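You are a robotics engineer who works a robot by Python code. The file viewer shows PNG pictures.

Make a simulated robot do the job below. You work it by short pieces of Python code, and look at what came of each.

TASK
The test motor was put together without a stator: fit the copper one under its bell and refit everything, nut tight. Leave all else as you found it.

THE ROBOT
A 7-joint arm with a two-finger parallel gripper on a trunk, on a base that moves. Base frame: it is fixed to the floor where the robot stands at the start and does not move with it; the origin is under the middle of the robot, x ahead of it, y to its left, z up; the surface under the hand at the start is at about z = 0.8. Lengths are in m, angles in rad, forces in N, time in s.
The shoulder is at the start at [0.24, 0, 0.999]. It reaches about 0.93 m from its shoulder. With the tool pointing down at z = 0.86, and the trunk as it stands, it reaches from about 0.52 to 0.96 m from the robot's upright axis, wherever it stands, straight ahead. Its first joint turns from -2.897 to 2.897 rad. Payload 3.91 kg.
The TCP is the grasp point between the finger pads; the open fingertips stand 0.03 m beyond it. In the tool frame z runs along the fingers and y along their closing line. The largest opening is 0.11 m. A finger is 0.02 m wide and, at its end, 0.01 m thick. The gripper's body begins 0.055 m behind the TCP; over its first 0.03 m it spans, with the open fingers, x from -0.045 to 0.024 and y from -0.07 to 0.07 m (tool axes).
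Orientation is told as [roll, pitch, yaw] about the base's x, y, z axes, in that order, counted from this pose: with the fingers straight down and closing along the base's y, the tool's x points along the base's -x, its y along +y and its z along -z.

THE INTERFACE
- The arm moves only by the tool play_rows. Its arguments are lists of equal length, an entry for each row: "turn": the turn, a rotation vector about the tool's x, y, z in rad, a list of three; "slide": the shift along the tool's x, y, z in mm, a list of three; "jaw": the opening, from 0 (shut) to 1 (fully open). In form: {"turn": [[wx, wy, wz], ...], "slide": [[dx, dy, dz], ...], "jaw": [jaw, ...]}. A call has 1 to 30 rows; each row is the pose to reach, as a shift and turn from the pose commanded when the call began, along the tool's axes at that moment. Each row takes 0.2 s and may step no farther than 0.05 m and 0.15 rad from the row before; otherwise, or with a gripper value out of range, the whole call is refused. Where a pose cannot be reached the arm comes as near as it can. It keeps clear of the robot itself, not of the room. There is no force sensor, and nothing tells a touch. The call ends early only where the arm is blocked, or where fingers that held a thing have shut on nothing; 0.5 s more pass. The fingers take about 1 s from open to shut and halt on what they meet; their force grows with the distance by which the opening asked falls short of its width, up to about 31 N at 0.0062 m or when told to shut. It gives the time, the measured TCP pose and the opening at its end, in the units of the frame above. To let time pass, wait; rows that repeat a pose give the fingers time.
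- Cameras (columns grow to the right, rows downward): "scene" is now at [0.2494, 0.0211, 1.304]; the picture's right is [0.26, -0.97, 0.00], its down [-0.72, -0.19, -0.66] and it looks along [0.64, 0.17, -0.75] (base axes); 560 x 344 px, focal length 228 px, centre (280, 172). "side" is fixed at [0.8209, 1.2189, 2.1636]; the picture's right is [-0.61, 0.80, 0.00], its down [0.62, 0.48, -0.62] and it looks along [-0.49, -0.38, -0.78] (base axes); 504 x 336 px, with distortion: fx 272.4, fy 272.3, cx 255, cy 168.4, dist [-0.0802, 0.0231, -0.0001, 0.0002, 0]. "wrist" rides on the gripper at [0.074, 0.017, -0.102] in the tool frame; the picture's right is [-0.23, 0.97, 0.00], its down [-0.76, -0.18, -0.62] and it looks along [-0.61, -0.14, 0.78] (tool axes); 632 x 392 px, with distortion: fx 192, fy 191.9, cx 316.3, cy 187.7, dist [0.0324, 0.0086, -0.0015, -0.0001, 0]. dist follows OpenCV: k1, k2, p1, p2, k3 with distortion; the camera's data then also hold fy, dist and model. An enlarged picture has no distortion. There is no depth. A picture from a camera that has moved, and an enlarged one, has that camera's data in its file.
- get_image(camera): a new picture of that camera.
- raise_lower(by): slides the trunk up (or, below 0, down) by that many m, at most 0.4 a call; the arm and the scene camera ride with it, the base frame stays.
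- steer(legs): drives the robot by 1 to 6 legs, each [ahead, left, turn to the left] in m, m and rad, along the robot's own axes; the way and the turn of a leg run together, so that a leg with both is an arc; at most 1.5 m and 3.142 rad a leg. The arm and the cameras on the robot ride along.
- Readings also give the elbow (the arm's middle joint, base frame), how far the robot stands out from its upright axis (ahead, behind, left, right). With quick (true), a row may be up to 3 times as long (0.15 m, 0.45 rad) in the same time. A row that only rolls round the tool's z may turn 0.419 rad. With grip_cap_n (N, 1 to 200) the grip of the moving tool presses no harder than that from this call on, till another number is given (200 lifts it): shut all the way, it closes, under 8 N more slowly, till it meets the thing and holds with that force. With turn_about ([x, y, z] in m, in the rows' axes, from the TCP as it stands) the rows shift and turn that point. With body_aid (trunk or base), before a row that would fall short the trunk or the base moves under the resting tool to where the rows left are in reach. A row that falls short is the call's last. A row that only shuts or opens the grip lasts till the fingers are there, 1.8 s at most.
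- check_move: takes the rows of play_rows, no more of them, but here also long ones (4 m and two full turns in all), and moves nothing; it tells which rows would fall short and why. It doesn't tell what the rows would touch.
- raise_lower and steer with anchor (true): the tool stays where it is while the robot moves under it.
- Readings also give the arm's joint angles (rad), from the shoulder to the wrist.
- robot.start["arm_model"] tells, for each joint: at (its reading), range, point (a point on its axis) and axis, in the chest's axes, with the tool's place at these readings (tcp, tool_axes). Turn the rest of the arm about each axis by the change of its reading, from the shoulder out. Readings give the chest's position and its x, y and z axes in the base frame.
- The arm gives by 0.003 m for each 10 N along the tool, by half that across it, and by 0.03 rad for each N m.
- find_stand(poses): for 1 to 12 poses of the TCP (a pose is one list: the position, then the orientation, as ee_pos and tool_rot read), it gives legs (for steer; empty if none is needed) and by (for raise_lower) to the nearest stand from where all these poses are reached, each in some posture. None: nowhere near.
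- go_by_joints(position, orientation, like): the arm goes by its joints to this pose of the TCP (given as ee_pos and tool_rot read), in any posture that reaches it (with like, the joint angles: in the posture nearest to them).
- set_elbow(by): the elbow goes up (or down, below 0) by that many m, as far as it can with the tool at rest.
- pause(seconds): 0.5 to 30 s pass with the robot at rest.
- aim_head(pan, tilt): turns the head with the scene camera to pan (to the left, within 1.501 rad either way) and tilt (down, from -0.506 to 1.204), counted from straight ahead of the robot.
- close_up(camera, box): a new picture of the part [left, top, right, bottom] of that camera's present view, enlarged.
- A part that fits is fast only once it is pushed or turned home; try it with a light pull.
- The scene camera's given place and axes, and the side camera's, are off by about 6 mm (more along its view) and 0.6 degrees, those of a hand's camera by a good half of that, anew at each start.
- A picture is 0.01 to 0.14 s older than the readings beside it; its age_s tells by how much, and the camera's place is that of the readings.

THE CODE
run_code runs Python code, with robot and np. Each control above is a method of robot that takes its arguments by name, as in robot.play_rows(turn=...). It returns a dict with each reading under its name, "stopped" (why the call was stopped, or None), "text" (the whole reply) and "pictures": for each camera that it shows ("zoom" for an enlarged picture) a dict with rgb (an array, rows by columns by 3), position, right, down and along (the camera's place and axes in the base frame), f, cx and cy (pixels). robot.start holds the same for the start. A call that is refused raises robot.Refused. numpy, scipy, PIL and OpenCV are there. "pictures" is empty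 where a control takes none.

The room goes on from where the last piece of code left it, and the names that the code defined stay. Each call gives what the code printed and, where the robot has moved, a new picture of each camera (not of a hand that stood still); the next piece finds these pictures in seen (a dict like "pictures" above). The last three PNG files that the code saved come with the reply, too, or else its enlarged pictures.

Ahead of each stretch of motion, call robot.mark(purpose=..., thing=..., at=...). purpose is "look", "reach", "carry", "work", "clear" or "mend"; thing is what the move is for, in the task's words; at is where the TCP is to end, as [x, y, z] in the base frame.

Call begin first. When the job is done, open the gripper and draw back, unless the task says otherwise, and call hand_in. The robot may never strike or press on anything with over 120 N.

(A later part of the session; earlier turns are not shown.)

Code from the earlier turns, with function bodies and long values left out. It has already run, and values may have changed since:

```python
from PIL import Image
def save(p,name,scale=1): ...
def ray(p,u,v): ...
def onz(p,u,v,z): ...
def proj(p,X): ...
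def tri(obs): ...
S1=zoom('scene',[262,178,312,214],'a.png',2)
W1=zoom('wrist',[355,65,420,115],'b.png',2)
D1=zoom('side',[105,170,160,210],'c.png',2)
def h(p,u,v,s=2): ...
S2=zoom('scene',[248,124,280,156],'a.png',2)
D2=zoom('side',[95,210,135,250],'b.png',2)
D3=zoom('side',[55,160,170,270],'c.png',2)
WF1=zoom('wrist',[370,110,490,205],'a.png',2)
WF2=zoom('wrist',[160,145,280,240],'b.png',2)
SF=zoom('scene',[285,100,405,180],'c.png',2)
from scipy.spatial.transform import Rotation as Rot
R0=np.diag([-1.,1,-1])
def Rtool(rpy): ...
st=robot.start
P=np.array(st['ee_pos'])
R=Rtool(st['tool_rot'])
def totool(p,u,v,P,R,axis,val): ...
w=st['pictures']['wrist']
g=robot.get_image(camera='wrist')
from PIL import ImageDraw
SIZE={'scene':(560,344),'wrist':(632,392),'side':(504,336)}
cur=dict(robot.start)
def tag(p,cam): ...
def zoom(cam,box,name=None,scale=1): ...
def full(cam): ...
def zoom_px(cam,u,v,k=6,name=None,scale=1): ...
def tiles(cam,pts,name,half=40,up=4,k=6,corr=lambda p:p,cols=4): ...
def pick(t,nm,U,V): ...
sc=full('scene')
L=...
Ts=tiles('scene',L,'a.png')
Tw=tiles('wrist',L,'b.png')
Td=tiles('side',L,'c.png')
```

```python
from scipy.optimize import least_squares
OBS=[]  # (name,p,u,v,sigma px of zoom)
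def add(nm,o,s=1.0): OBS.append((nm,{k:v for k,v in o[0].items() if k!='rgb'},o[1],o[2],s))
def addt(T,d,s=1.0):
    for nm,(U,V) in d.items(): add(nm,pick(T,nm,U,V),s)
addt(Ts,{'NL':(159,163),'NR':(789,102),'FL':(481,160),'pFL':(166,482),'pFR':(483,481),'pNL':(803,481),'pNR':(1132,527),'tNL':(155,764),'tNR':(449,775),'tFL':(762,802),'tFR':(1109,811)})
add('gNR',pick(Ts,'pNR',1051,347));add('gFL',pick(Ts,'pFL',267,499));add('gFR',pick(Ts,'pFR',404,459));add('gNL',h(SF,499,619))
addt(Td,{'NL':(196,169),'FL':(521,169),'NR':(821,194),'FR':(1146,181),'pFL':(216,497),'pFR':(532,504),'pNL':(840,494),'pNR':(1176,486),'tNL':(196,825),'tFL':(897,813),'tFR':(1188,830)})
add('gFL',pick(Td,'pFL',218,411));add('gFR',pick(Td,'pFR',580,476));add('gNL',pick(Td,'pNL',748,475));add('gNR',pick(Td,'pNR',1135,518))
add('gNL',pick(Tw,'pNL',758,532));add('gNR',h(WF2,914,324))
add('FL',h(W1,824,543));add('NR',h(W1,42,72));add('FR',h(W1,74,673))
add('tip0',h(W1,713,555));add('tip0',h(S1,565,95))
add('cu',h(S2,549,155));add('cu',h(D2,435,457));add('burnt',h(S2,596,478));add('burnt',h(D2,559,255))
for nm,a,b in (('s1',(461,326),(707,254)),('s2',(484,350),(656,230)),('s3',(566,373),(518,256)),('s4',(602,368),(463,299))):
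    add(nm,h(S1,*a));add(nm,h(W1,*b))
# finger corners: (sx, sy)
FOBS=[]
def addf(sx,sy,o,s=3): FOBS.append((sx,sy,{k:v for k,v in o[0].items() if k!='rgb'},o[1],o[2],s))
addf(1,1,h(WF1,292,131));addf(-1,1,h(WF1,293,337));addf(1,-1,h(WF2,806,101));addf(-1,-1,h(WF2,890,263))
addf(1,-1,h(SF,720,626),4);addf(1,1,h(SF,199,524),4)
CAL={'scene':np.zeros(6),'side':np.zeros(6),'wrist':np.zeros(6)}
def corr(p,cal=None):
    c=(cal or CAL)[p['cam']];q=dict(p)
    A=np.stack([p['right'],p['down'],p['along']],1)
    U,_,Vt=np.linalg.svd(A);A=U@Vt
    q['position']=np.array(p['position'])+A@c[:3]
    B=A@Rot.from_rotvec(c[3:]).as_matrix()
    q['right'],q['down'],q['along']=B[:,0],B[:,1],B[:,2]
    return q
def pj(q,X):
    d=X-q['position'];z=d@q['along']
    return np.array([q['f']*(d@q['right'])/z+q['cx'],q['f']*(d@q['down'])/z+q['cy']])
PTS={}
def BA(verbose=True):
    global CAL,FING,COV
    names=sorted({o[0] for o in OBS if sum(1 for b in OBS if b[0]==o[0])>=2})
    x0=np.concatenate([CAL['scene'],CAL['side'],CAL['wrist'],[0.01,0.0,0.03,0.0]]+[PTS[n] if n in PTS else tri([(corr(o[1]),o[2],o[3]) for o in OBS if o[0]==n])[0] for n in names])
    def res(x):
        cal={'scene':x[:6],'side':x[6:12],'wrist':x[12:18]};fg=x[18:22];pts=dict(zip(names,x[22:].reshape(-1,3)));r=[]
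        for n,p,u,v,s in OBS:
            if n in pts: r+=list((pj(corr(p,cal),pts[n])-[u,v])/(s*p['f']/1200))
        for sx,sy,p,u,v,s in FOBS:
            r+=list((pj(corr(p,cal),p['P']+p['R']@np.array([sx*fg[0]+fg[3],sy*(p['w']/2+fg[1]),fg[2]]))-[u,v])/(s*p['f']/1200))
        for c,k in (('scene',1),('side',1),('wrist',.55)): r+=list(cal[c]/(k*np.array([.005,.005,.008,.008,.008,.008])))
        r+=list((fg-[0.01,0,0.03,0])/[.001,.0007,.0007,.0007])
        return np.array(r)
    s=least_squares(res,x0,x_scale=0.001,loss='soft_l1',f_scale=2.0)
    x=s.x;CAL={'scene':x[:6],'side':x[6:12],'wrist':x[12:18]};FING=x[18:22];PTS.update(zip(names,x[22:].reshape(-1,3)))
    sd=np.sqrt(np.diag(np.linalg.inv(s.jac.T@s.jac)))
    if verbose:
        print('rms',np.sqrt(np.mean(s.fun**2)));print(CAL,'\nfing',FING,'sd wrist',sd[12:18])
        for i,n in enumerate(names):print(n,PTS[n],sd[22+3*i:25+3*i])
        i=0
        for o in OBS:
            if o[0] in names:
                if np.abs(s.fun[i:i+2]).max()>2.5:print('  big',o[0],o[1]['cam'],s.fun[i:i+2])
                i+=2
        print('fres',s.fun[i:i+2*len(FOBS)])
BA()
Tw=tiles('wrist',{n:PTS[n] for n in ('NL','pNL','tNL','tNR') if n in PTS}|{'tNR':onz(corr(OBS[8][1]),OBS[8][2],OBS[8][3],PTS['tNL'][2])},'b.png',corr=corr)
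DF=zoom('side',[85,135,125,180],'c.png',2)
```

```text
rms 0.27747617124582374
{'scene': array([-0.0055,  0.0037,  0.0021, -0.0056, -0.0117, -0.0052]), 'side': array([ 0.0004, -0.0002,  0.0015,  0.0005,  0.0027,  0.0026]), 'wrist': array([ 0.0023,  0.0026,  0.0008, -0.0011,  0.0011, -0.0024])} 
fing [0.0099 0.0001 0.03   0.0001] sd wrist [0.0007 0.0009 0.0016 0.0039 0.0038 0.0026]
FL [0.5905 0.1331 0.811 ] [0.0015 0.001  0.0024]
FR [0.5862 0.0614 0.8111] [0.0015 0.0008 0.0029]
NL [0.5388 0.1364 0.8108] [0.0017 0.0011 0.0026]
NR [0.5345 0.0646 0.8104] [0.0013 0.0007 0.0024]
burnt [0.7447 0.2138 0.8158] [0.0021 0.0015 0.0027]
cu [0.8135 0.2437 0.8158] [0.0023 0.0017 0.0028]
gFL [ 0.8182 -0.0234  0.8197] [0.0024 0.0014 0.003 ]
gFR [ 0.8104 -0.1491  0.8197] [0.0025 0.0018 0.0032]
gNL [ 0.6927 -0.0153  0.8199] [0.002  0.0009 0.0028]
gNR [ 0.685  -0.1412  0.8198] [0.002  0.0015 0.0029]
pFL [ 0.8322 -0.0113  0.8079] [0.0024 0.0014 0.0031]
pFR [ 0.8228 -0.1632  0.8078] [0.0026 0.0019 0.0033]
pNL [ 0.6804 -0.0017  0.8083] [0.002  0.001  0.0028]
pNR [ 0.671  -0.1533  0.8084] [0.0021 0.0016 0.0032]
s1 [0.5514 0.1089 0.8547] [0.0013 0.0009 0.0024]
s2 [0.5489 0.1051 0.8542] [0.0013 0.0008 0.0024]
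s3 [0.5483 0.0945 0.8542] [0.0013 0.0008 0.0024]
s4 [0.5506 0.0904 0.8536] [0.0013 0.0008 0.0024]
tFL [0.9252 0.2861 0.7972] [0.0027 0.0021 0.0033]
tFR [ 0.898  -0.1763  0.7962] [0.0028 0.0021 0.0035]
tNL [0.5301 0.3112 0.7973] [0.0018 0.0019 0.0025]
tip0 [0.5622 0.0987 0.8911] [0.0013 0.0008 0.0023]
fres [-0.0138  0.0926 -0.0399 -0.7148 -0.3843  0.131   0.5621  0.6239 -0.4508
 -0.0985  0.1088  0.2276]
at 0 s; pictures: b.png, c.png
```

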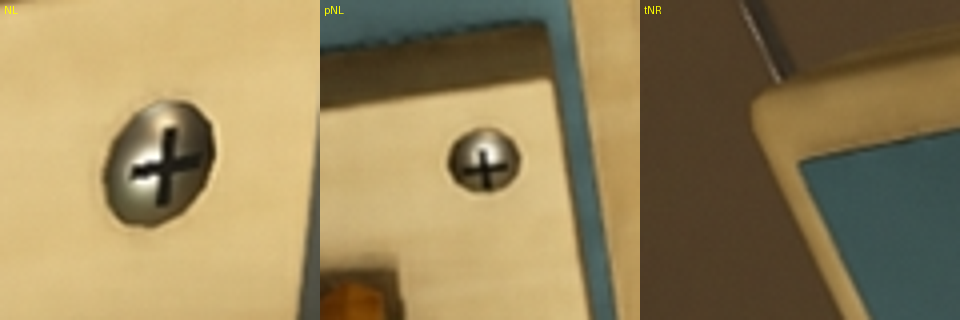

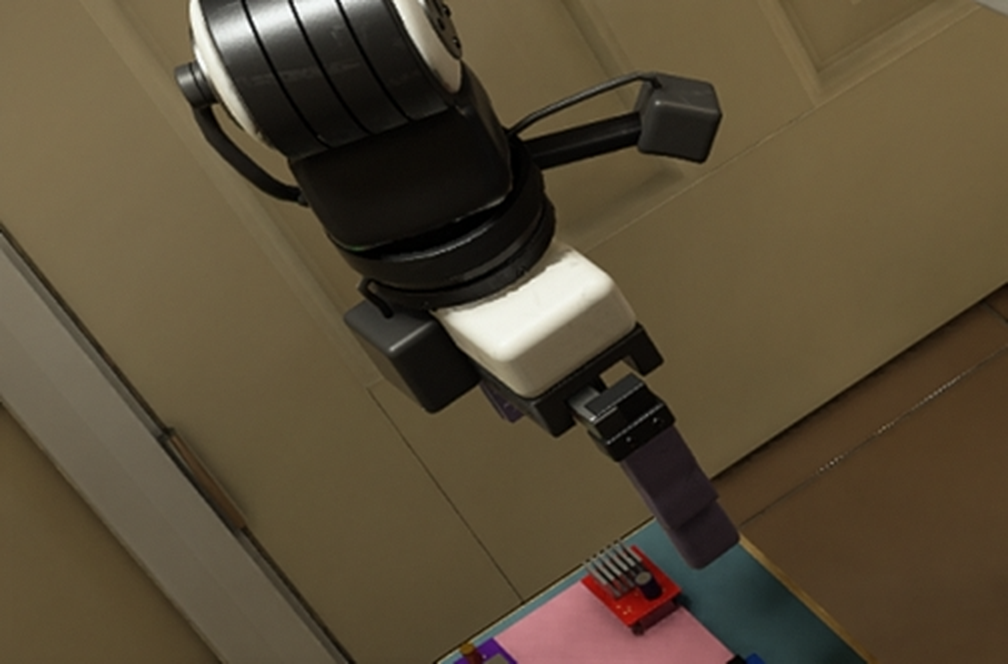

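```python
addt(Tw,{'NL':(160,163),'pNL':(484,160),'tNR':(799,162)})
BA()
AX=np.mean([PTS[n][:2] for n in ('NL','NR','FL','FR')],0);print('axis',AX,PTS['tip0'])
def cyl(o,r,ax=None):
    ax=AX if ax is None else ax
    p,u,v=o;O,d=ray(corr(p),u,v);a=O[:2]-ax;b=d[:2]
    t=np.roots([b@b,2*a@b,a@a-r*r]).real.min();return O+t*d
def sil(o,ax=None):
    ax=AX if ax is None else ax
    p,u,v=o;O,d=ray(corr(p),u,v);a=O[:2]-ax;b=d[:2];t=-(a@b)/(b@b);X=O+t*d
    return round(float(np.linalg.norm(X[:2]-ax)),4),round(float(X[2]),4)
print('nut sil',sil(h(S1,487,195)),sil(h(S1,639,195)),'hub',sil(h(S1,497,275)))
print('bell sil',sil(h(S1,421,290)),sil(h(S1,696,380)),sil(h(S1,424,400)))
print('nut front: cone base',cyl(h(S1,561,234),0.01),'bottom',cyl(h(S1,560,292),0.01),'hub bottom',cyl(h(S1,559,327),0.01))
print('bell front',cyl(h(S1,556,392),0.018),cyl(h(S1,555,418),0.018),cyl(h(S1,553,509),0.018),cyl(h(S1,552,530),0.018))
PW=zoom('wrist',[320,35,460,135],'a.png',2);PS=zoom('scene',[250,170,330,230],'b.png',2)
print(tri([(corr(o[0]),o[1],o[2]) for o in (h(PW,1104,360),h(PS,191,154),h(D1,571,430))]))
print(tri([(corr(o[0]),o[1],o[2]) for o in (h(PW,126,534),h(PS,883,339),h(D1,331,197))]))
```

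```text
rms 0.27053153638685745
{'scene': array([-0.0055,  0.0038,  0.0021, -0.0055, -0.0118, -0.0054]), 'side': array([ 0.0004, -0.0001,  0.0016,  0.0006,  0.0027,  0.0025]), 'wrist': array([ 0.0022,  0.0026,  0.0008, -0.0011,  0.0011, -0.0023])} 
fing [0.0099 0.0001 0.03   0.0001] sd wrist [0.0007 0.0009 0.0016 0.0038 0.0037 0.0025]
FL [0.5905 0.1331 0.811 ] [0.0014 0.001  0.0024]
FR [0.5862 0.0614 0.8111] [0.0015 0.0008 0.0028]
NL [0.5388 0.1363 0.8108] [0.0013 0.001  0.0023]
NR [0.5345 0.0647 0.8104] [0.0013 0.0007 0.0024]
burnt [0.7447 0.2139 0.8158] [0.0021 0.0015 0.0026]
cu [0.8134 0.2438 0.8158] [0.0023 0.0017 0.0027]
gFL [ 0.8182 -0.0233  0.8197] [0.0023 0.0014 0.0029]
gFR [ 0.8104 -0.149   0.8197] [0.0024 0.0017 0.0031]
gNL [ 0.6926 -0.0153  0.8199] [0.002  0.0009 0.0028]
gNR [ 0.685  -0.1411  0.8199] [0.0019 0.0015 0.0029]
pFL [ 0.8322 -0.0112  0.808 ] [0.0024 0.0014 0.003 ]
pFR [ 0.8227 -0.1631  0.8079] [0.0025 0.0018 0.0032]
pNL [ 0.6805 -0.0016  0.8084] [0.0019 0.0009 0.0028]
pNR [ 0.671  -0.1533  0.8084] [0.0021 0.0016 0.0031]
s1 [0.5514 0.1089 0.8547] [0.0013 0.0009 0.0024]
s2 [0.5489 0.1051 0.8542] [0.0012 0.0008 0.0024]
s3 [0.5483 0.0946 0.8542] [0.0012 0.0008 0.0024]
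s4 [0.5506 0.0904 0.8535] [0.0012 0.0008 0.0024]
tFL [0.9251 0.2862 0.7972] [0.0027 0.0021 0.0032]
tFR [ 0.898  -0.1762  0.7962] [0.0028 0.0021 0.0035]
tNL [0.53   0.3112 0.7973] [0.0017 0.0019 0.0025]
tNR [ 0.5012 -0.1507  0.7976] [0.0014 0.0013 0.0027]
tip0 [0.5622 0.0987 0.891 ] [0.0012 0.0008 0.0023]
fres [-0.0148  0.084  -0.0404 -0.7234 -0.3788  0.1359  0.5682  0.6303 -0.4258
 -0.095   0.1218  0.2145]
axis [0.5625 0.0989] [0.5622 0.0987 0.891 ]
nut sil (0.0093, 0.8708) (0.0094, 0.8718) hub (0.0079, 0.8541)
bell sil (0.0175, 0.8514) (0.018, 0.8336) (0.0173, 0.8268)
nut front: cone base [0.5527 0.0966 0.8764] bottom [0.5528 0.0965 0.8645] hub bottom [0.5528 0.0965 0.8571]
bell front [0.5449 0.0949 0.8546] [0.5449 0.0949 0.8489] [0.545  0.0948 0.8283] [0.545  0.0948 0.8234]
(array([0.5672, 0.1745, 0.8589]), [0.0006379265662511878, 0.0004542091590039791, 0.0008578345495562847])
(array([0.5577, 0.0232, 0.8599]), [0.0001503900753682914, 9.916755110939385e-05, 6.652037472969375e-05])
at 0 s; pictures: a.png, b.png
```

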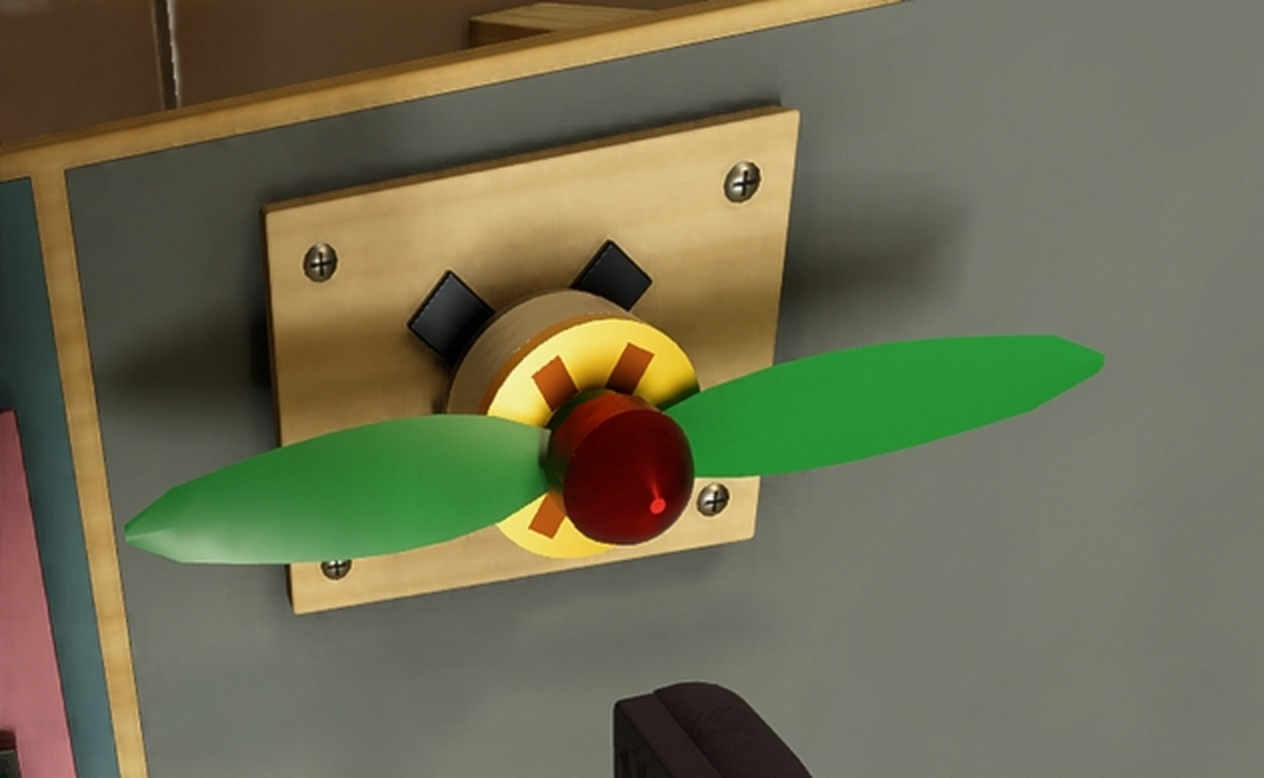

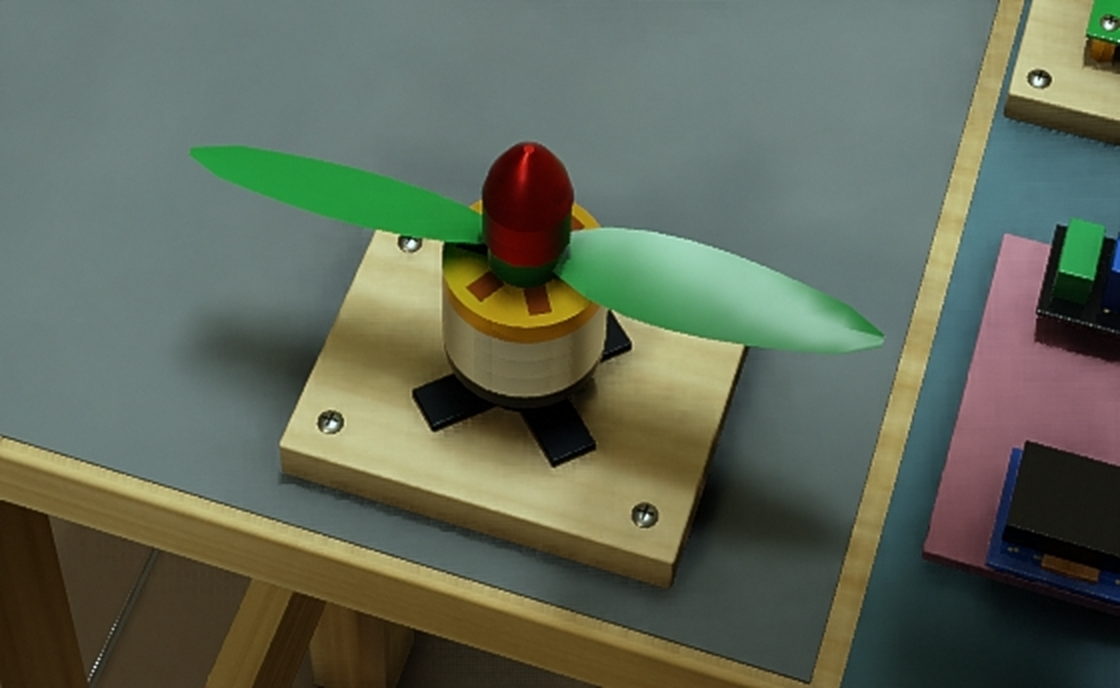

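```python
Pc=np.array(st['ee_pos'],float);Rc=Rtool([0,0,0])
LOG=[]
def Ryaw(y): return Rtool([0,0,y])
def rows_for(poses):
    T=[];S=[];J=[]
    prev=np.zeros(3)
    for P_,R_,j in poses:
        rv=Rot.from_matrix(Rc.T@R_).as_rotvec();a=np.linalg.norm(rv)
        if a>1e-6:
            c=[rv/a*(a+2*np.pi*k) for k in (-2,-1,0,1)];rv=min(c,key=lambda v:np.linalg.norm(v-prev))
        prev=rv
        T.append([float(x) for x in rv]);S.append([float(x) for x in Rc.T@(np.array(P_)-Pc)*1000]);J.append(float(np.clip(j,0,1)))
    return dict(turn=T,slide=S,jaw=J)
def show(r):
    print('t',r['time'],'pos',r['ee_pos'],'rot',r['tool_rot'],'w',r['width'],'q',r['joint angles'],'stopped',r['stopped'],'cmd',Pc)
YAW=0.0;JAW=1.0
def play(seq,**kw):
    # seq: list of (x,y,z,yaw,jaw)
    global Pc,Rc,cur,YAW,JAW
    poses=[(np.array(s[:3],float),Ryaw(s[3]),s[4]) for s in seq]
    r=robot.play_rows(**rows_for(poses),**kw)
    cur=r;Pc,Rc=poses[-1][0],poses[-1][1];YAW=seq[-1][3];JAW=seq[-1][4]
    LOG.append((np.array(seq[-1]),{k:v for k,v in r.items() if k!='pictures'}))
    show(r)
    if r['stopped']: print(r['text'])
    return r
def check(seq):
    return robot.check_move(**rows_for([(np.array(s[:3],float),Ryaw(s[3]),s[4]) for s in seq]))['text']
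def now(): return np.array([*Pc,YAW,JAW])
def ease(n,e=0.3):
    v=np.minimum(1,np.minimum((np.arange(n)+.7),(n-np.arange(n)-.3))/max(1,e*n));return np.cumsum(v)/v.sum()
def line(b,a=None,v=0.03,w=0.14,nmin=1):
    a=now() if a is None else np.array(a,float);b=np.array(b,float);n=nmin
    while True:
        s=ease(n);m=np.diff(np.r_[0,s]).max()
        if m*np.linalg.norm(b[:3]-a[:3])<=v and m*abs(b[3]-a[3])<=w:break
        n+=1
    return [a+(b-a)*t for t in s]
for y0 in (-1.3,-1.6,-1.9):
    print(y0,check([(*AX,0.945,y0,.4),(*AX,0.896,y0,.4)]+[(*AX,0.896,y0+k*0.3,.4) for k in range(1,22)]))
AM=st['arm_model']
def fk(q):
    T=np.eye(4)
    for qi,a,p,ax in zip(q,AM['at'],AM['point'],AM['axis']):
        Rj=Rot.from_rotvec(np.array(ax)/np.linalg.norm(ax)*(qi-a)).as_matrix();M=np.eye(4);M[:3,:3]=Rj;M[:3,3]=np.array(p)-Rj@np.array(p);T=T@M
    return T[:3,:3]@AM['tcp']+T[:3,3],T[:3,:3]@np.array(AM['tool_axes']).T
def sim(seq,q=None):
    q=np.array(cur['joint angles'] if q is None else q,float);C=np.array(cur['chest position'])
    for s in seq:
        for it in range(6):
            def e(q):
                p,R_=fk(q);return np.r_[p+C-s[:3],Rot.from_matrix(R_@Ryaw(s[3]).T).as_rotvec()]
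            e0=e(q);J=np.stack([(e(q+1e-5*np.eye(7)[i])-e0)/1e-5 for i in range(7)],1);q=q-np.linalg.pinv(J)@e0
    return q
print(sim(line((*AX,0.896,0,1))))
```

```text
-1.3 would fall short: row 22, 23 (row 22: joint 6, 7 at its end (1 is at the shoulder); short by 0.001 m and 0.14 rad; another posture of the arm reaches the last pose; with body_aid the robot looks for a place from which the rows are in reach)
-1.6 would fall short: row 23 (row 23: joint 6, 7 at its end (1 is at the shoulder); short by 0.001 m and 0.14 rad; another posture of the arm reaches the last pose; with body_aid the robot looks for a place from which the rows are in reach)
-1.9 would fall short: row 1, 2 (row 1: joint 2, 7 at its end (1 is at the shoulder); short by 0.008 m and 0.122 rad; another posture of the arm reaches the last pose; with body_aid the robot looks for a place from which the rows are in reach)
[ 0.9295  1.8919 -1.381   2.3197  1.9328 -1.4869  1.4055]
at 0 s; pictures: scene, wrist, side
```

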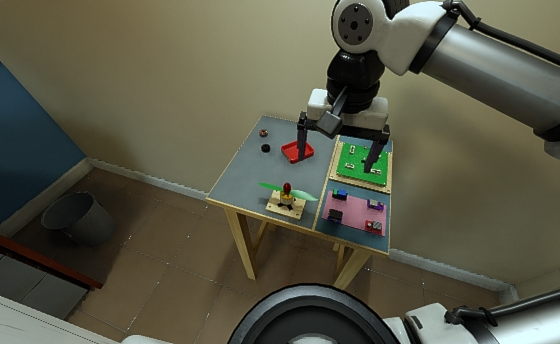

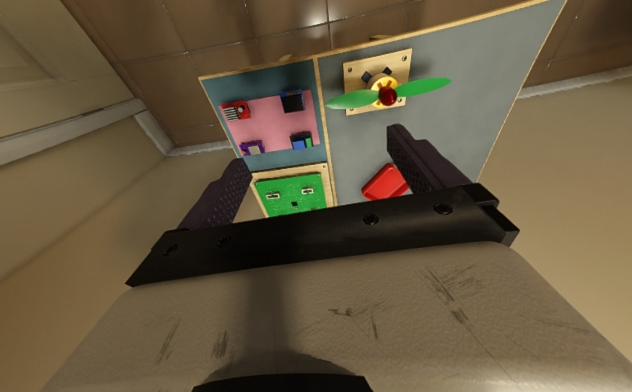

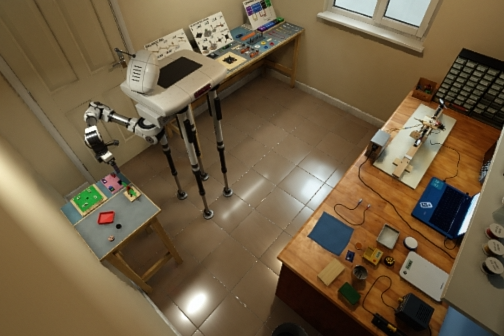

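```python
robot.mark(purpose='reach',thing='nut',at=[float(AX[0]),float(AX[1]),0.896])
r=play(line((*AX,0.938,-1.3,0.36)))
print(r['text'])
sel=lambda ns:{n:PTS[n] for n in ns}
Tw=tiles('wrist',sel(['NL','NR','FL','FR','tip0','pNL','pNR','gNL','gNR','tNL','tNR','cu','burnt','tFL','pFL','gFL']),'a.png',corr=corr)
W2=zoom('wrist',[250,80,390,180],'b.png',2)
```

```text
t 3.0 pos [0.5637, 0.0982, 0.9377] rot [-0.001, -0.003, -1.303] w 0.0411 q [0.937, 1.929, -1.278, 2.271, 2.028, -1.557, 2.686] stopped None cmd [0.5625 0.0989 0.938 ]
time: 3.0
ee_pos: [0.5637, 0.0982, 0.9377]
tool_rot: [-0.001, -0.003, -1.303]
width: 0.0411
joint angles: [0.937, 1.929, -1.278, 2.271, 2.028, -1.557, 2.686]
elbow: [0.4666, -0.2505, 1.1364]
joints allow a turn about the tool's z of: [0.349, -5.76]
trunk travel left (down, up): [-0.514, 0.168]
robot x, y, heading: [-0.0003, -0.0001, 0.003]
stands out: [0.624, 0.34, 0.34, 0.34]
chest position: [0.1401, 0.0005, 0.9978]
chest axes: [[1.0, 0.0, -0.0002], [0.0, 1.0, 0.0], [0.0002, 0.0, 1.0]]
head pan, tilt: [0.26, 0.848]
at 3 s; pictures: scene, wrist, side, a.png, b.png
```

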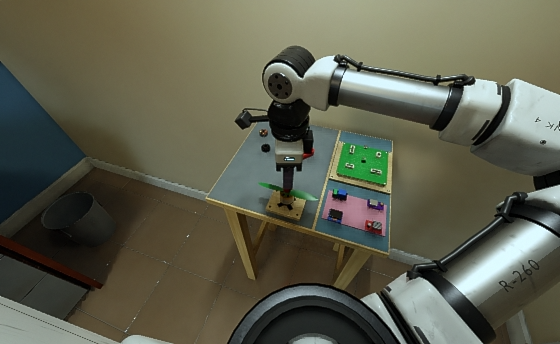

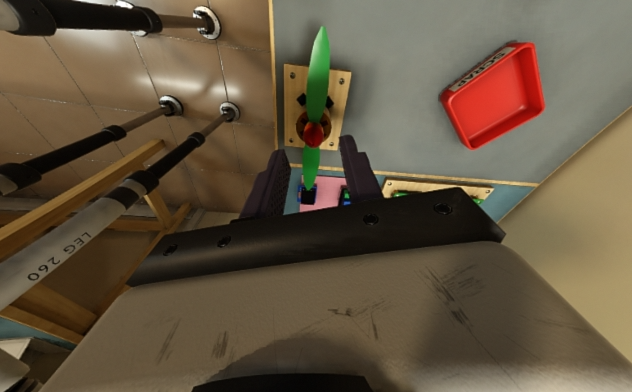

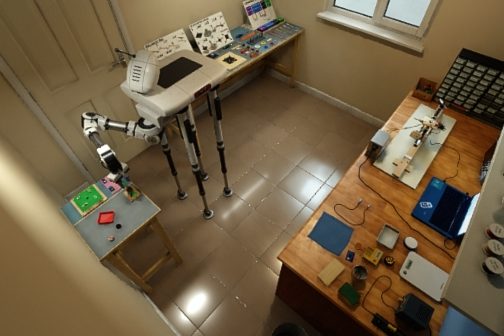

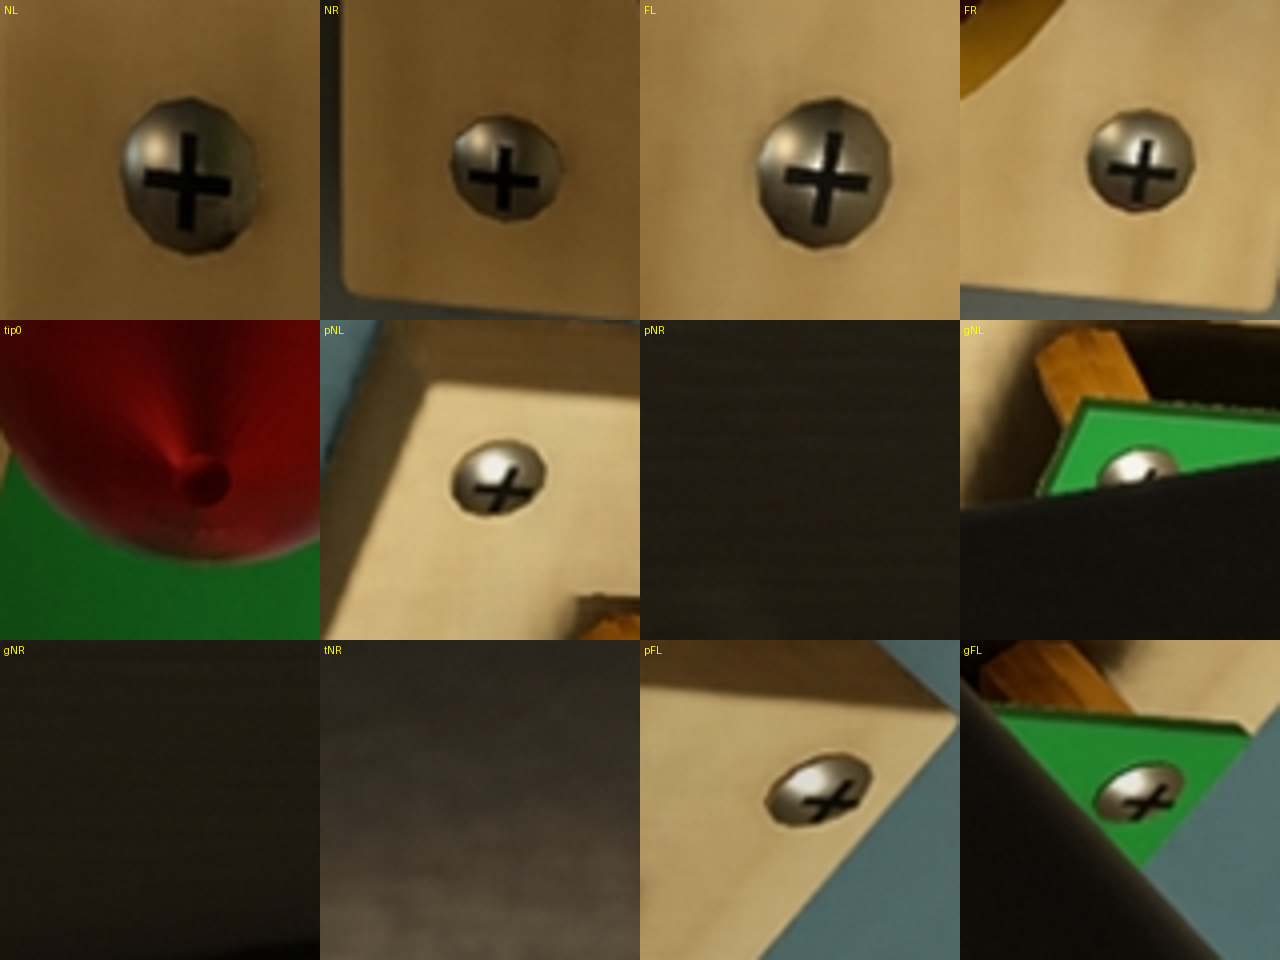

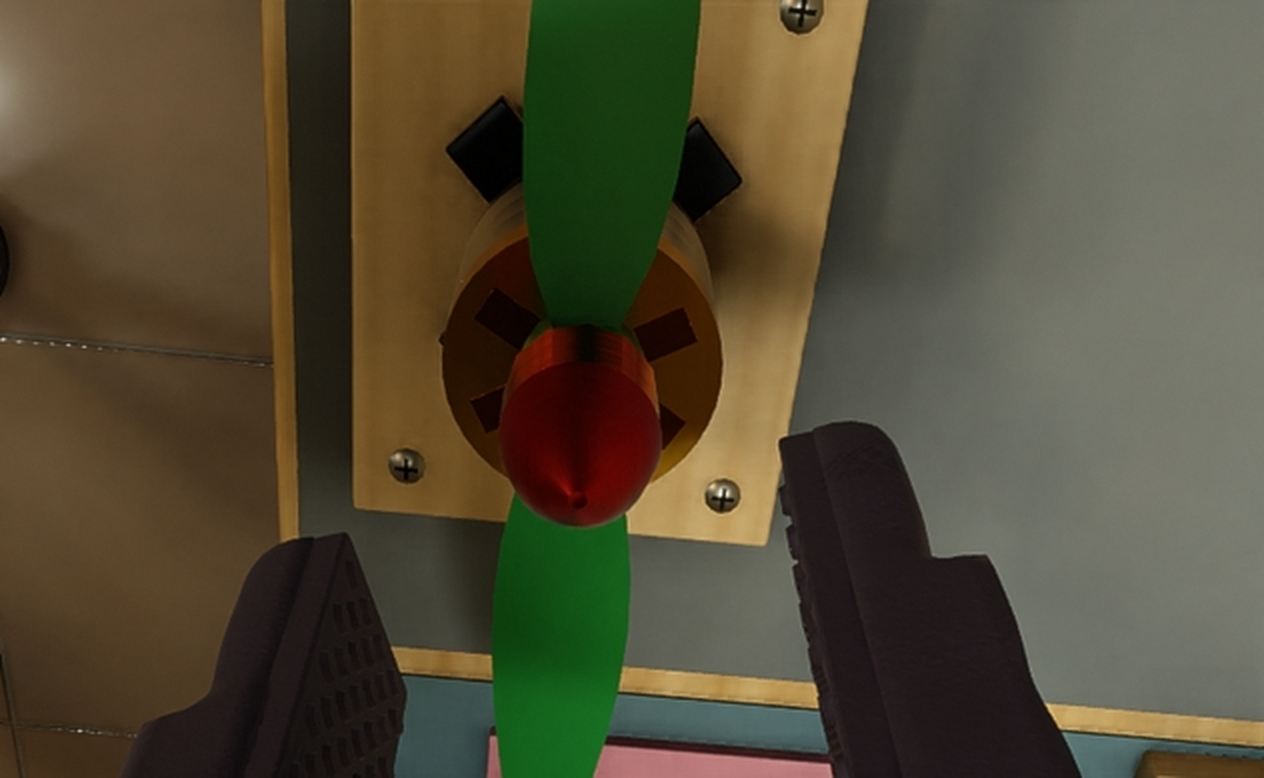

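```python
for p in (W1,W2): print(p['R'].T@(p['position']-p['P']),p['R'].T@p['right'],p['R'].T@p['down'],p['R'].T@p['along'])
addt(Tw,{'NL':(190,177),'NR':(506,169),'FL':(824,174),'FR':(1141,162),'tip0':(204,480),'pNL':(499,479),'pFL':(819,791),'gFL':(1139,793)})
addf(1,1,h(W2,779,438));addf(1,-1,h(W2,346,532));addf(-1,-1,h(W2,407,693))
def vkey(p): return (p['cam'],)+tuple(np.round(p['position'],4))+tuple(np.round(p['right'],4))
SPOS,SROT=0.0003,0.001
def BA(verbose=True):
    global CAL,FING,DV
    names=sorted({o[0] for o in OBS if len({vkey(b[1]) for b in OBS if b[0]==o[0]})>=2})
    views=list(dict.fromkeys(vkey(o[1]) for o in OBS if o[1]['cam']=='wrist'));nv=len(views)
    x0=np.concatenate([CAL['scene'],CAL['side'],CAL['wrist'],[0.01,0.0,0.03,0.0],np.zeros(6*nv)]+[PTS[n] if n in PTS else tri([(corr(o[1]),o[2],o[3]) for o in OBS if o[0]==n])[0] for n in names])
    k0=22+6*nv
    def prep(ps):
        A=[]
        for p in ps:
            U,_,Vt=np.linalg.svd(np.stack([p['right'],p['down'],p['along']],1));A.append(U@Vt)
        return dict(A=np.array(A),pos=np.array([p['position'] for p in ps]),f=np.array([p['f'] for p in ps])[:,None],c=np.array([[p['cx'],p['cy']] for p in ps]),ci=np.array([['scene','side','wrist'].index(p['cam']) for p in ps]),vi=np.array([views.index(vkey(p)) if vkey(p) in views else nv for p in ps]))
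    O=[o for o in OBS if o[0] in names];a=prep([o[1] for o in O]);ni=np.array([names.index(o[0]) for o in O]);uv=np.array([o[2:4] for o in O]);sg=np.array([o[4] for o in O])[:,None]
    b=prep([o[2] for o in FOBS]);fuv=np.array([o[3:5] for o in FOBS]);fsg=np.array([o[5] for o in FOBS])[:,None]
    def pr(a,c,X):
        d=np.einsum('nji,nj->ni',a['A'],X-a['pos'])-c[:,:3];d=Rot.from_rotvec(-c[:,3:]).apply(d)
        return a['f']*d[:,:2]/d[:,2:]+a['c']
    def res(x):
        cal=x[:18].reshape(3,6);fg=x[18:22];dv=np.r_[x[22:k0],np.zeros(6)].reshape(-1,6);pts=x[k0:].reshape(-1,3)
        r1=(pr(a,cal[a['ci']]+dv[a['vi']],pts[ni])-uv)/(0.6*sg*a['f']/1200)
        X=np.array([p['P']+p['R']@np.array([sx*fg[0]+fg[3],sy*(p['w']/2+fg[1]),fg[2]]) for sx,sy,p,u,v,s in FOBS])
        r2=(pr(b,cal[b['ci']],X)-fuv)/(fsg*b['f']/1200)
        return np.r_[r1.ravel(),r2.ravel(),(cal/(np.array([[1],[1],[.55]])*np.array([.005,.005,.008,.008,.008,.008]))).ravel(),(fg-[0.01,0,0.03,0])/[.001,.0007,.0007,.0007],(dv[:-1]/([SPOS]*3+[SROT]*3)).ravel()]
    s=least_squares(res,x0,x_scale=0.001,loss='soft_l1',f_scale=2.0)
    x=s.x;CAL={'scene':x[:6],'side':x[6:12],'wrist':x[12:18]};FING=x[18:22];PTS.update(zip(names,x[k0:].reshape(-1,3)));DV=dict(zip(views,x[22:k0].reshape(-1,6)))
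    sd=np.sqrt(np.diag(np.linalg.inv(s.jac.T@s.jac)))
    print('rms',np.sqrt(np.mean(s.fun**2)));print(CAL,'\nfing',FING,'sd wrist',sd[12:18]);print('dv mm/mrad\n',np.round(x[22:k0].reshape(-1,6)*1000,2))
    for i,n in enumerate(names):
        if verbose is True or n in verbose: print(n,PTS[n],sd[k0+3*i:k0+3+3*i])
    for i,o in enumerate(O):
        if np.abs(s.fun[2*i:2*i+2]).max()>2.5:print('  big',o[0],o[1]['cam'],s.fun[2*i:2*i+2])
    print('fres',np.round(s.fun[2*len(O):2*len(O)+2*len(FOBS)],1))
    print('axis',np.mean([PTS[n] for n in ('NL','NR','FL','FR')],0))
BA()
S3=zoom('scene',[250,150,330,215],'a.png',2);D4=zoom('side',[95,150,160,205],'b.png',2)
```

```text
[ 0.074   0.0168 -0.1022] [-0.2278  0.9736 -0.0012] [-0.7608 -0.1788 -0.624 ] [-0.6077 -0.1413  0.7815]
[ 0.0738  0.0179 -0.1017] [-0.2268  0.9739  0.0022] [-0.763  -0.1763 -0.6218] [-0.6052 -0.1428  0.7831]
rms 0.4780474788970978
{'scene': array([-0.005 ,  0.0042,  0.0021, -0.0042, -0.0118, -0.0056]), 'side': array([ 0.0002, -0.0003, -0.0009,  0.0005,  0.003 ,  0.0025]), 'wrist': array([ 0.0017,  0.0029,  0.0004, -0.0016,  0.0019, -0.0009])} 
fing [0.0099 0.0003 0.03   0.0001] sd wrist [0.0004 0.0008 0.0011 0.0027 0.0023 0.0021]
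dv mm/mrad
 [[-0.11  0.12  0.37 -0.26 -0.23 -0.46]
 [-0.29 -0.08 -0.28  0.14 -0.6   0.67]]
FL [0.591  0.1328 0.8112] [0.0005 0.0005 0.0015]
FR [0.5868 0.061  0.8108] [0.0005 0.0004 0.0015]
NL [0.5393 0.1359 0.811 ] [0.0005 0.0005 0.0014]
NR [0.535  0.0642 0.8107] [0.0005 0.0005 0.0014]
burnt [0.7455 0.2137 0.8159] [0.001  0.0009 0.0017]
cu [0.8144 0.2436 0.8159] [0.0012 0.0011 0.0018]
gFL [ 0.8194 -0.0236  0.8197] [0.0011 0.0009 0.0018]
gFR [ 0.8113 -0.1495  0.8199] [0.0013 0.0012 0.002 ]
gNL [ 0.6933 -0.0158  0.82  ] [0.0008 0.0006 0.0017]
gNR [ 0.6854 -0.1416  0.8201] [0.001  0.001  0.0018]
pFL [ 0.8333 -0.0116  0.808 ] [0.0011 0.001  0.0018]
pFR [ 0.8237 -0.1636  0.808 ] [0.0013 0.0013 0.0021]
pNL [ 0.6812 -0.002   0.8082] [0.0006 0.0006 0.0016]
pNR [ 0.6717 -0.1537  0.8085] [0.001  0.0011 0.0019]
s1 [0.552  0.1085 0.8546] [0.0005 0.0005 0.0015]
s2 [0.5495 0.1048 0.8541] [0.0005 0.0005 0.0015]
s3 [0.5489 0.0942 0.8541] [0.0005 0.0005 0.0015]
s4 [0.5512 0.09   0.8535] [0.0005 0.0005 0.0015]
tFL [0.9262 0.2862 0.7974] [0.0015 0.0014 0.0021]
tFR [ 0.899  -0.1767  0.7965] [0.0015 0.0015 0.0022]
tNL [0.5306 0.311  0.7972] [0.0009 0.0012 0.0016]
tNR [ 0.5016 -0.1511  0.7978] [0.0009 0.0009 0.0016]
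tip0 [0.563  0.0985 0.8905] [0.0004 0.0004 0.0012]
fres [ 1.1 -0.9  1.  -2.1  0.5 -0.4  1.2 -0.2 -0.7  0.1 -0.3  0.3 -2.   1.2
 -0.2  0.5  0.   2. ]
axis [0.563  0.0985 0.8109]
at 3 s; pictures: a.png, b.png
```

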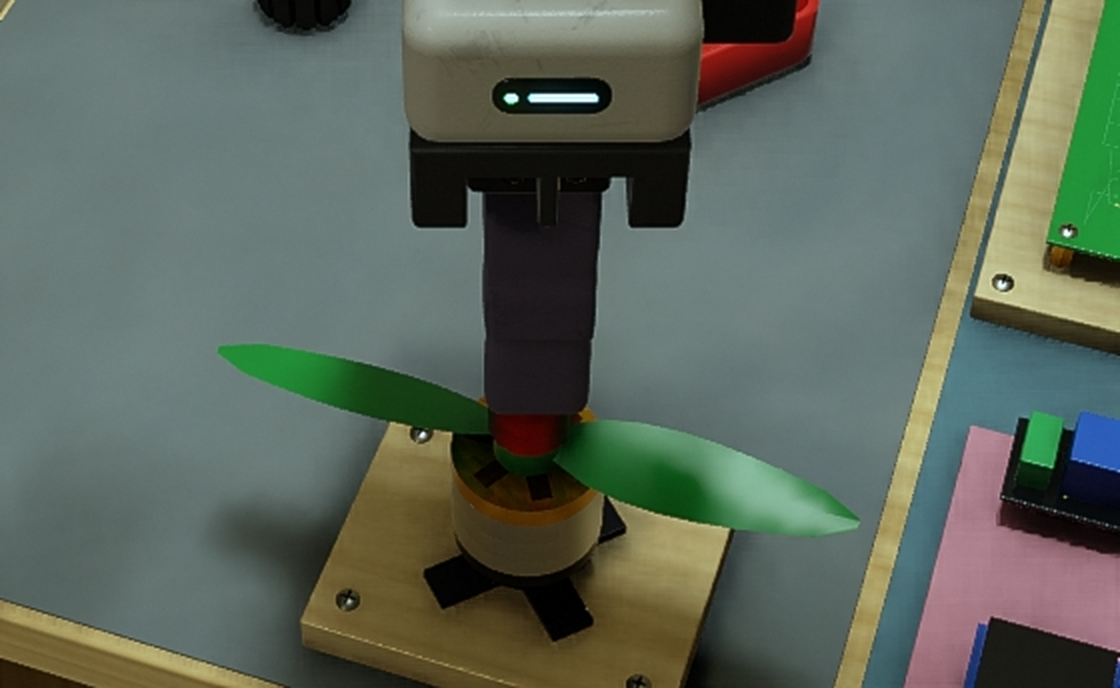

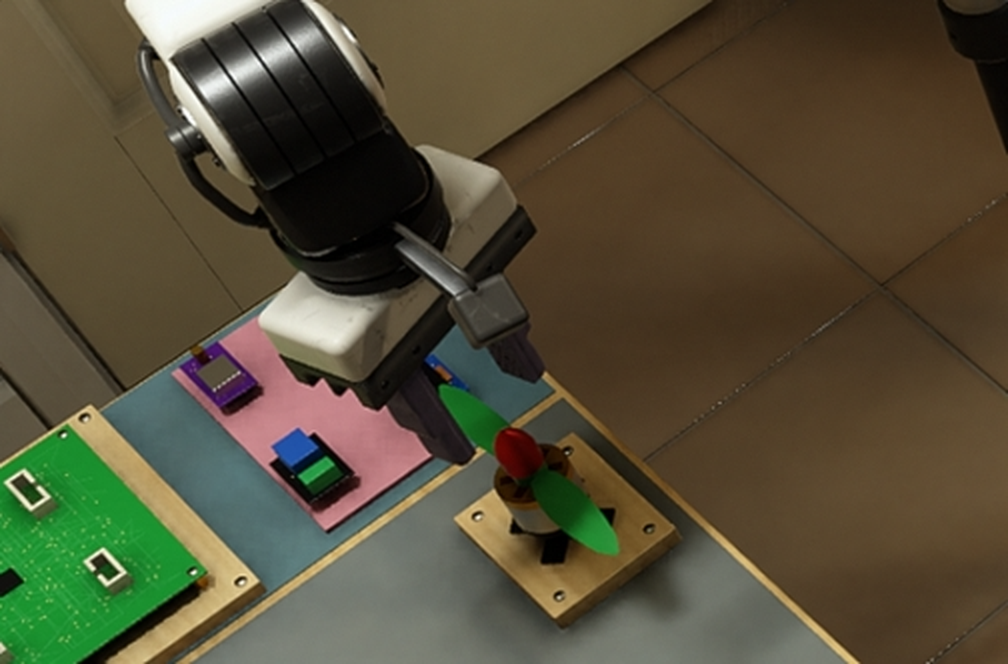

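```python
MOUNT=[]
def camA(p):
    U,_,Vt=np.linalg.svd(np.stack([p['right'],p['down'],p['along']],1));return U@Vt
def addmount(p): MOUNT.append((camA(p).T@(p['P']-p['position']),camA(p).T@p['R']))
addmount(W1);addmount(W2)
addmount(dict(W1,P=np.array(AM['tcp'])+st['chest position'],R=np.array(AM['tool_axes']).T))
def tcp(p):
    t=np.mean([m[0] for m in MOUNT],0);Rm=Rot.from_matrix([m[1] for m in MOUNT]).mean().as_matrix()
    A=camA(p);return p['position']+A@t,A@Rm
def rpy(R_): return Rot.from_matrix(R_@R0.T).as_euler('xyz')
def where(add=True):
    p=full('wrist')
    if add: addmount(p)
    P_,R_=tcp(p);print('TCP',P_,'rpy',rpy(R_),'err mm',np.round((P_-Pc)*1000,1),'tips',P_+R_@[0,0,.03]);return P_,R_
print(tcp(W1)[0],rpy(tcp(W1)[1]));where(False)
def refresh():
    for o in FOBS:
        if o[2]['cam']=='wrist': o[2]['P'],o[2]['R']=tcp(o[2])
refresh();BA(['tip0','cu'])
AX=np.mean([PTS[n][:2] for n in ('NL','NR','FL','FR')],0)
print('nut sil',sil(h(S1,487,195)),sil(h(S1,639,195)),sil(h(W2,500,430)),sil(h(W2,662,440)),sil(h(W2,513,370)),sil(h(W2,653,380)))
print('nut front: cone base',cyl(h(S1,561,234),0.0092),cyl(h(W2,585,361),0.0092),'bottom',cyl(h(S1,560,292),0.0092),cyl(h(W2,585,325),0.0092))
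# blade edges: intersect wrist rays with scene silhouette by trial heights
im=Image.fromarray(S3['rgb']).resize((1120,688),Image.LANCZOS);d=ImageDraw.Draw(im)
for uv in ((552,326),(532,250),(524,150),(626,322),(658,250),(684,150),(513,497),(496,570),(626,520),(631,570)):
    for z,c in ((0.856,'blue'),(0.860,'yellow'),(0.864,'red'),(0.868,'white')):
        X=onz(corr(W2),*h(W2,*uv)[1:],z);u,v=(proj(corr(S3),X)[0]+.5)*2-.5;d.ellipse([u-1,v-1,u+1,v+1],fill=c)
im.crop((350,330,720,540)).resize((1295,735),Image.LANCZOS).save('a.png')
```

```text
[0.5551 0.01   1.02  ] [ 0.0003 -0.0006 -0.0012]
TCP [0.5643 0.0982 0.9371] rpy [-0.0024 -0.0013 -1.3021] err mm [ 1.8 -0.7 -0.9] tips [0.5642 0.0981 0.9071]
rms 0.39308024478238474
{'scene': array([-0.0054,  0.0039,  0.0018, -0.0044, -0.011 , -0.0049]), 'side': array([ 0.    , -0.0002, -0.0012,  0.0002,  0.0032,  0.0033]), 'wrist': array([ 0.0019,  0.003 ,  0.0002, -0.0016,  0.0009, -0.0002])} 
fing [0.0098 0.0005 0.0301 0.0001] sd wrist [0.0004 0.0008 0.001  0.0027 0.0023 0.002 ]
dv mm/mrad
 [[-0.12  0.12  0.37 -0.18 -0.22 -0.47]
 [-0.3  -0.09 -0.28  0.11 -0.53  0.72]]
cu [0.8146 0.2434 0.8161] [0.0012 0.0011 0.0018]
tip0 [0.5631 0.0985 0.8907] [0.0004 0.0004 0.0012]
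fres [ 0.4 -0.1  0.4 -1.6 -0.4  0.4  0.3  0.3 -0.6  0.2 -0.5  0.4 -0.4  0.1
  0.8 -0.1  0.9  0.9]
axis [0.5631 0.0985 0.8111]
nut sil (0.0093, 0.871) (0.0094, 0.872) (0.0089, 0.8763) (0.0098, 0.8775) (0.0083, 0.8579) (0.0091, 0.8596)
nut front: cone base [0.5541 0.0965 0.8755] [0.5637 0.1077 0.8752] bottom [0.5541 0.0964 0.8635] [0.5636 0.1077 0.864 ]
at 3 s; pictures: a.png
```

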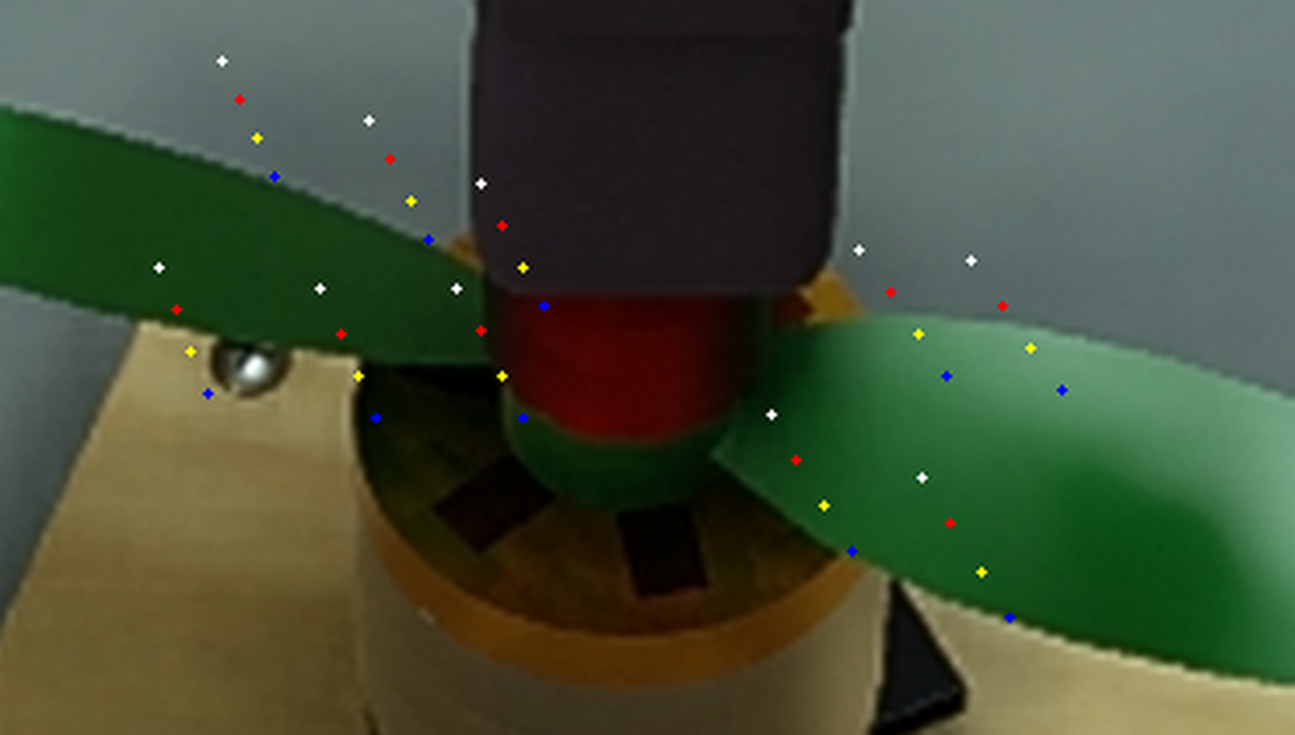

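```python
r=play(line((0.5618,0.0991,0.8968,-1.3,0.27),v=0.015))
where()
Tw=tiles('wrist',sel(['NL','NR','FL','FR','tip0']),'a.png',corr=corr,half=50,up=3,cols=5)
W3=zoom('wrist',[250,90,390,190],'b.png',2)
S4=zoom('scene',[250,160,330,225],'c.png',2)
```

```text
t 4.3 pos [0.5622, 0.1001, 0.8981] rot [-0.005, -0.004, -1.294] w 0.03 q [0.922, 1.885, -1.377, 2.316, 1.932, -1.501, 2.707] stopped None cmd [0.5618 0.0991 0.8968]
TCP [0.5627 0.0994 0.8957] rpy [-0.0047 -0.003  -1.2939] err mm [ 0.9  0.3 -1.1] tips [0.5626 0.0993 0.8657]
at 4 s; pictures: scene, wrist, side, a.png, b.png, c.png
```

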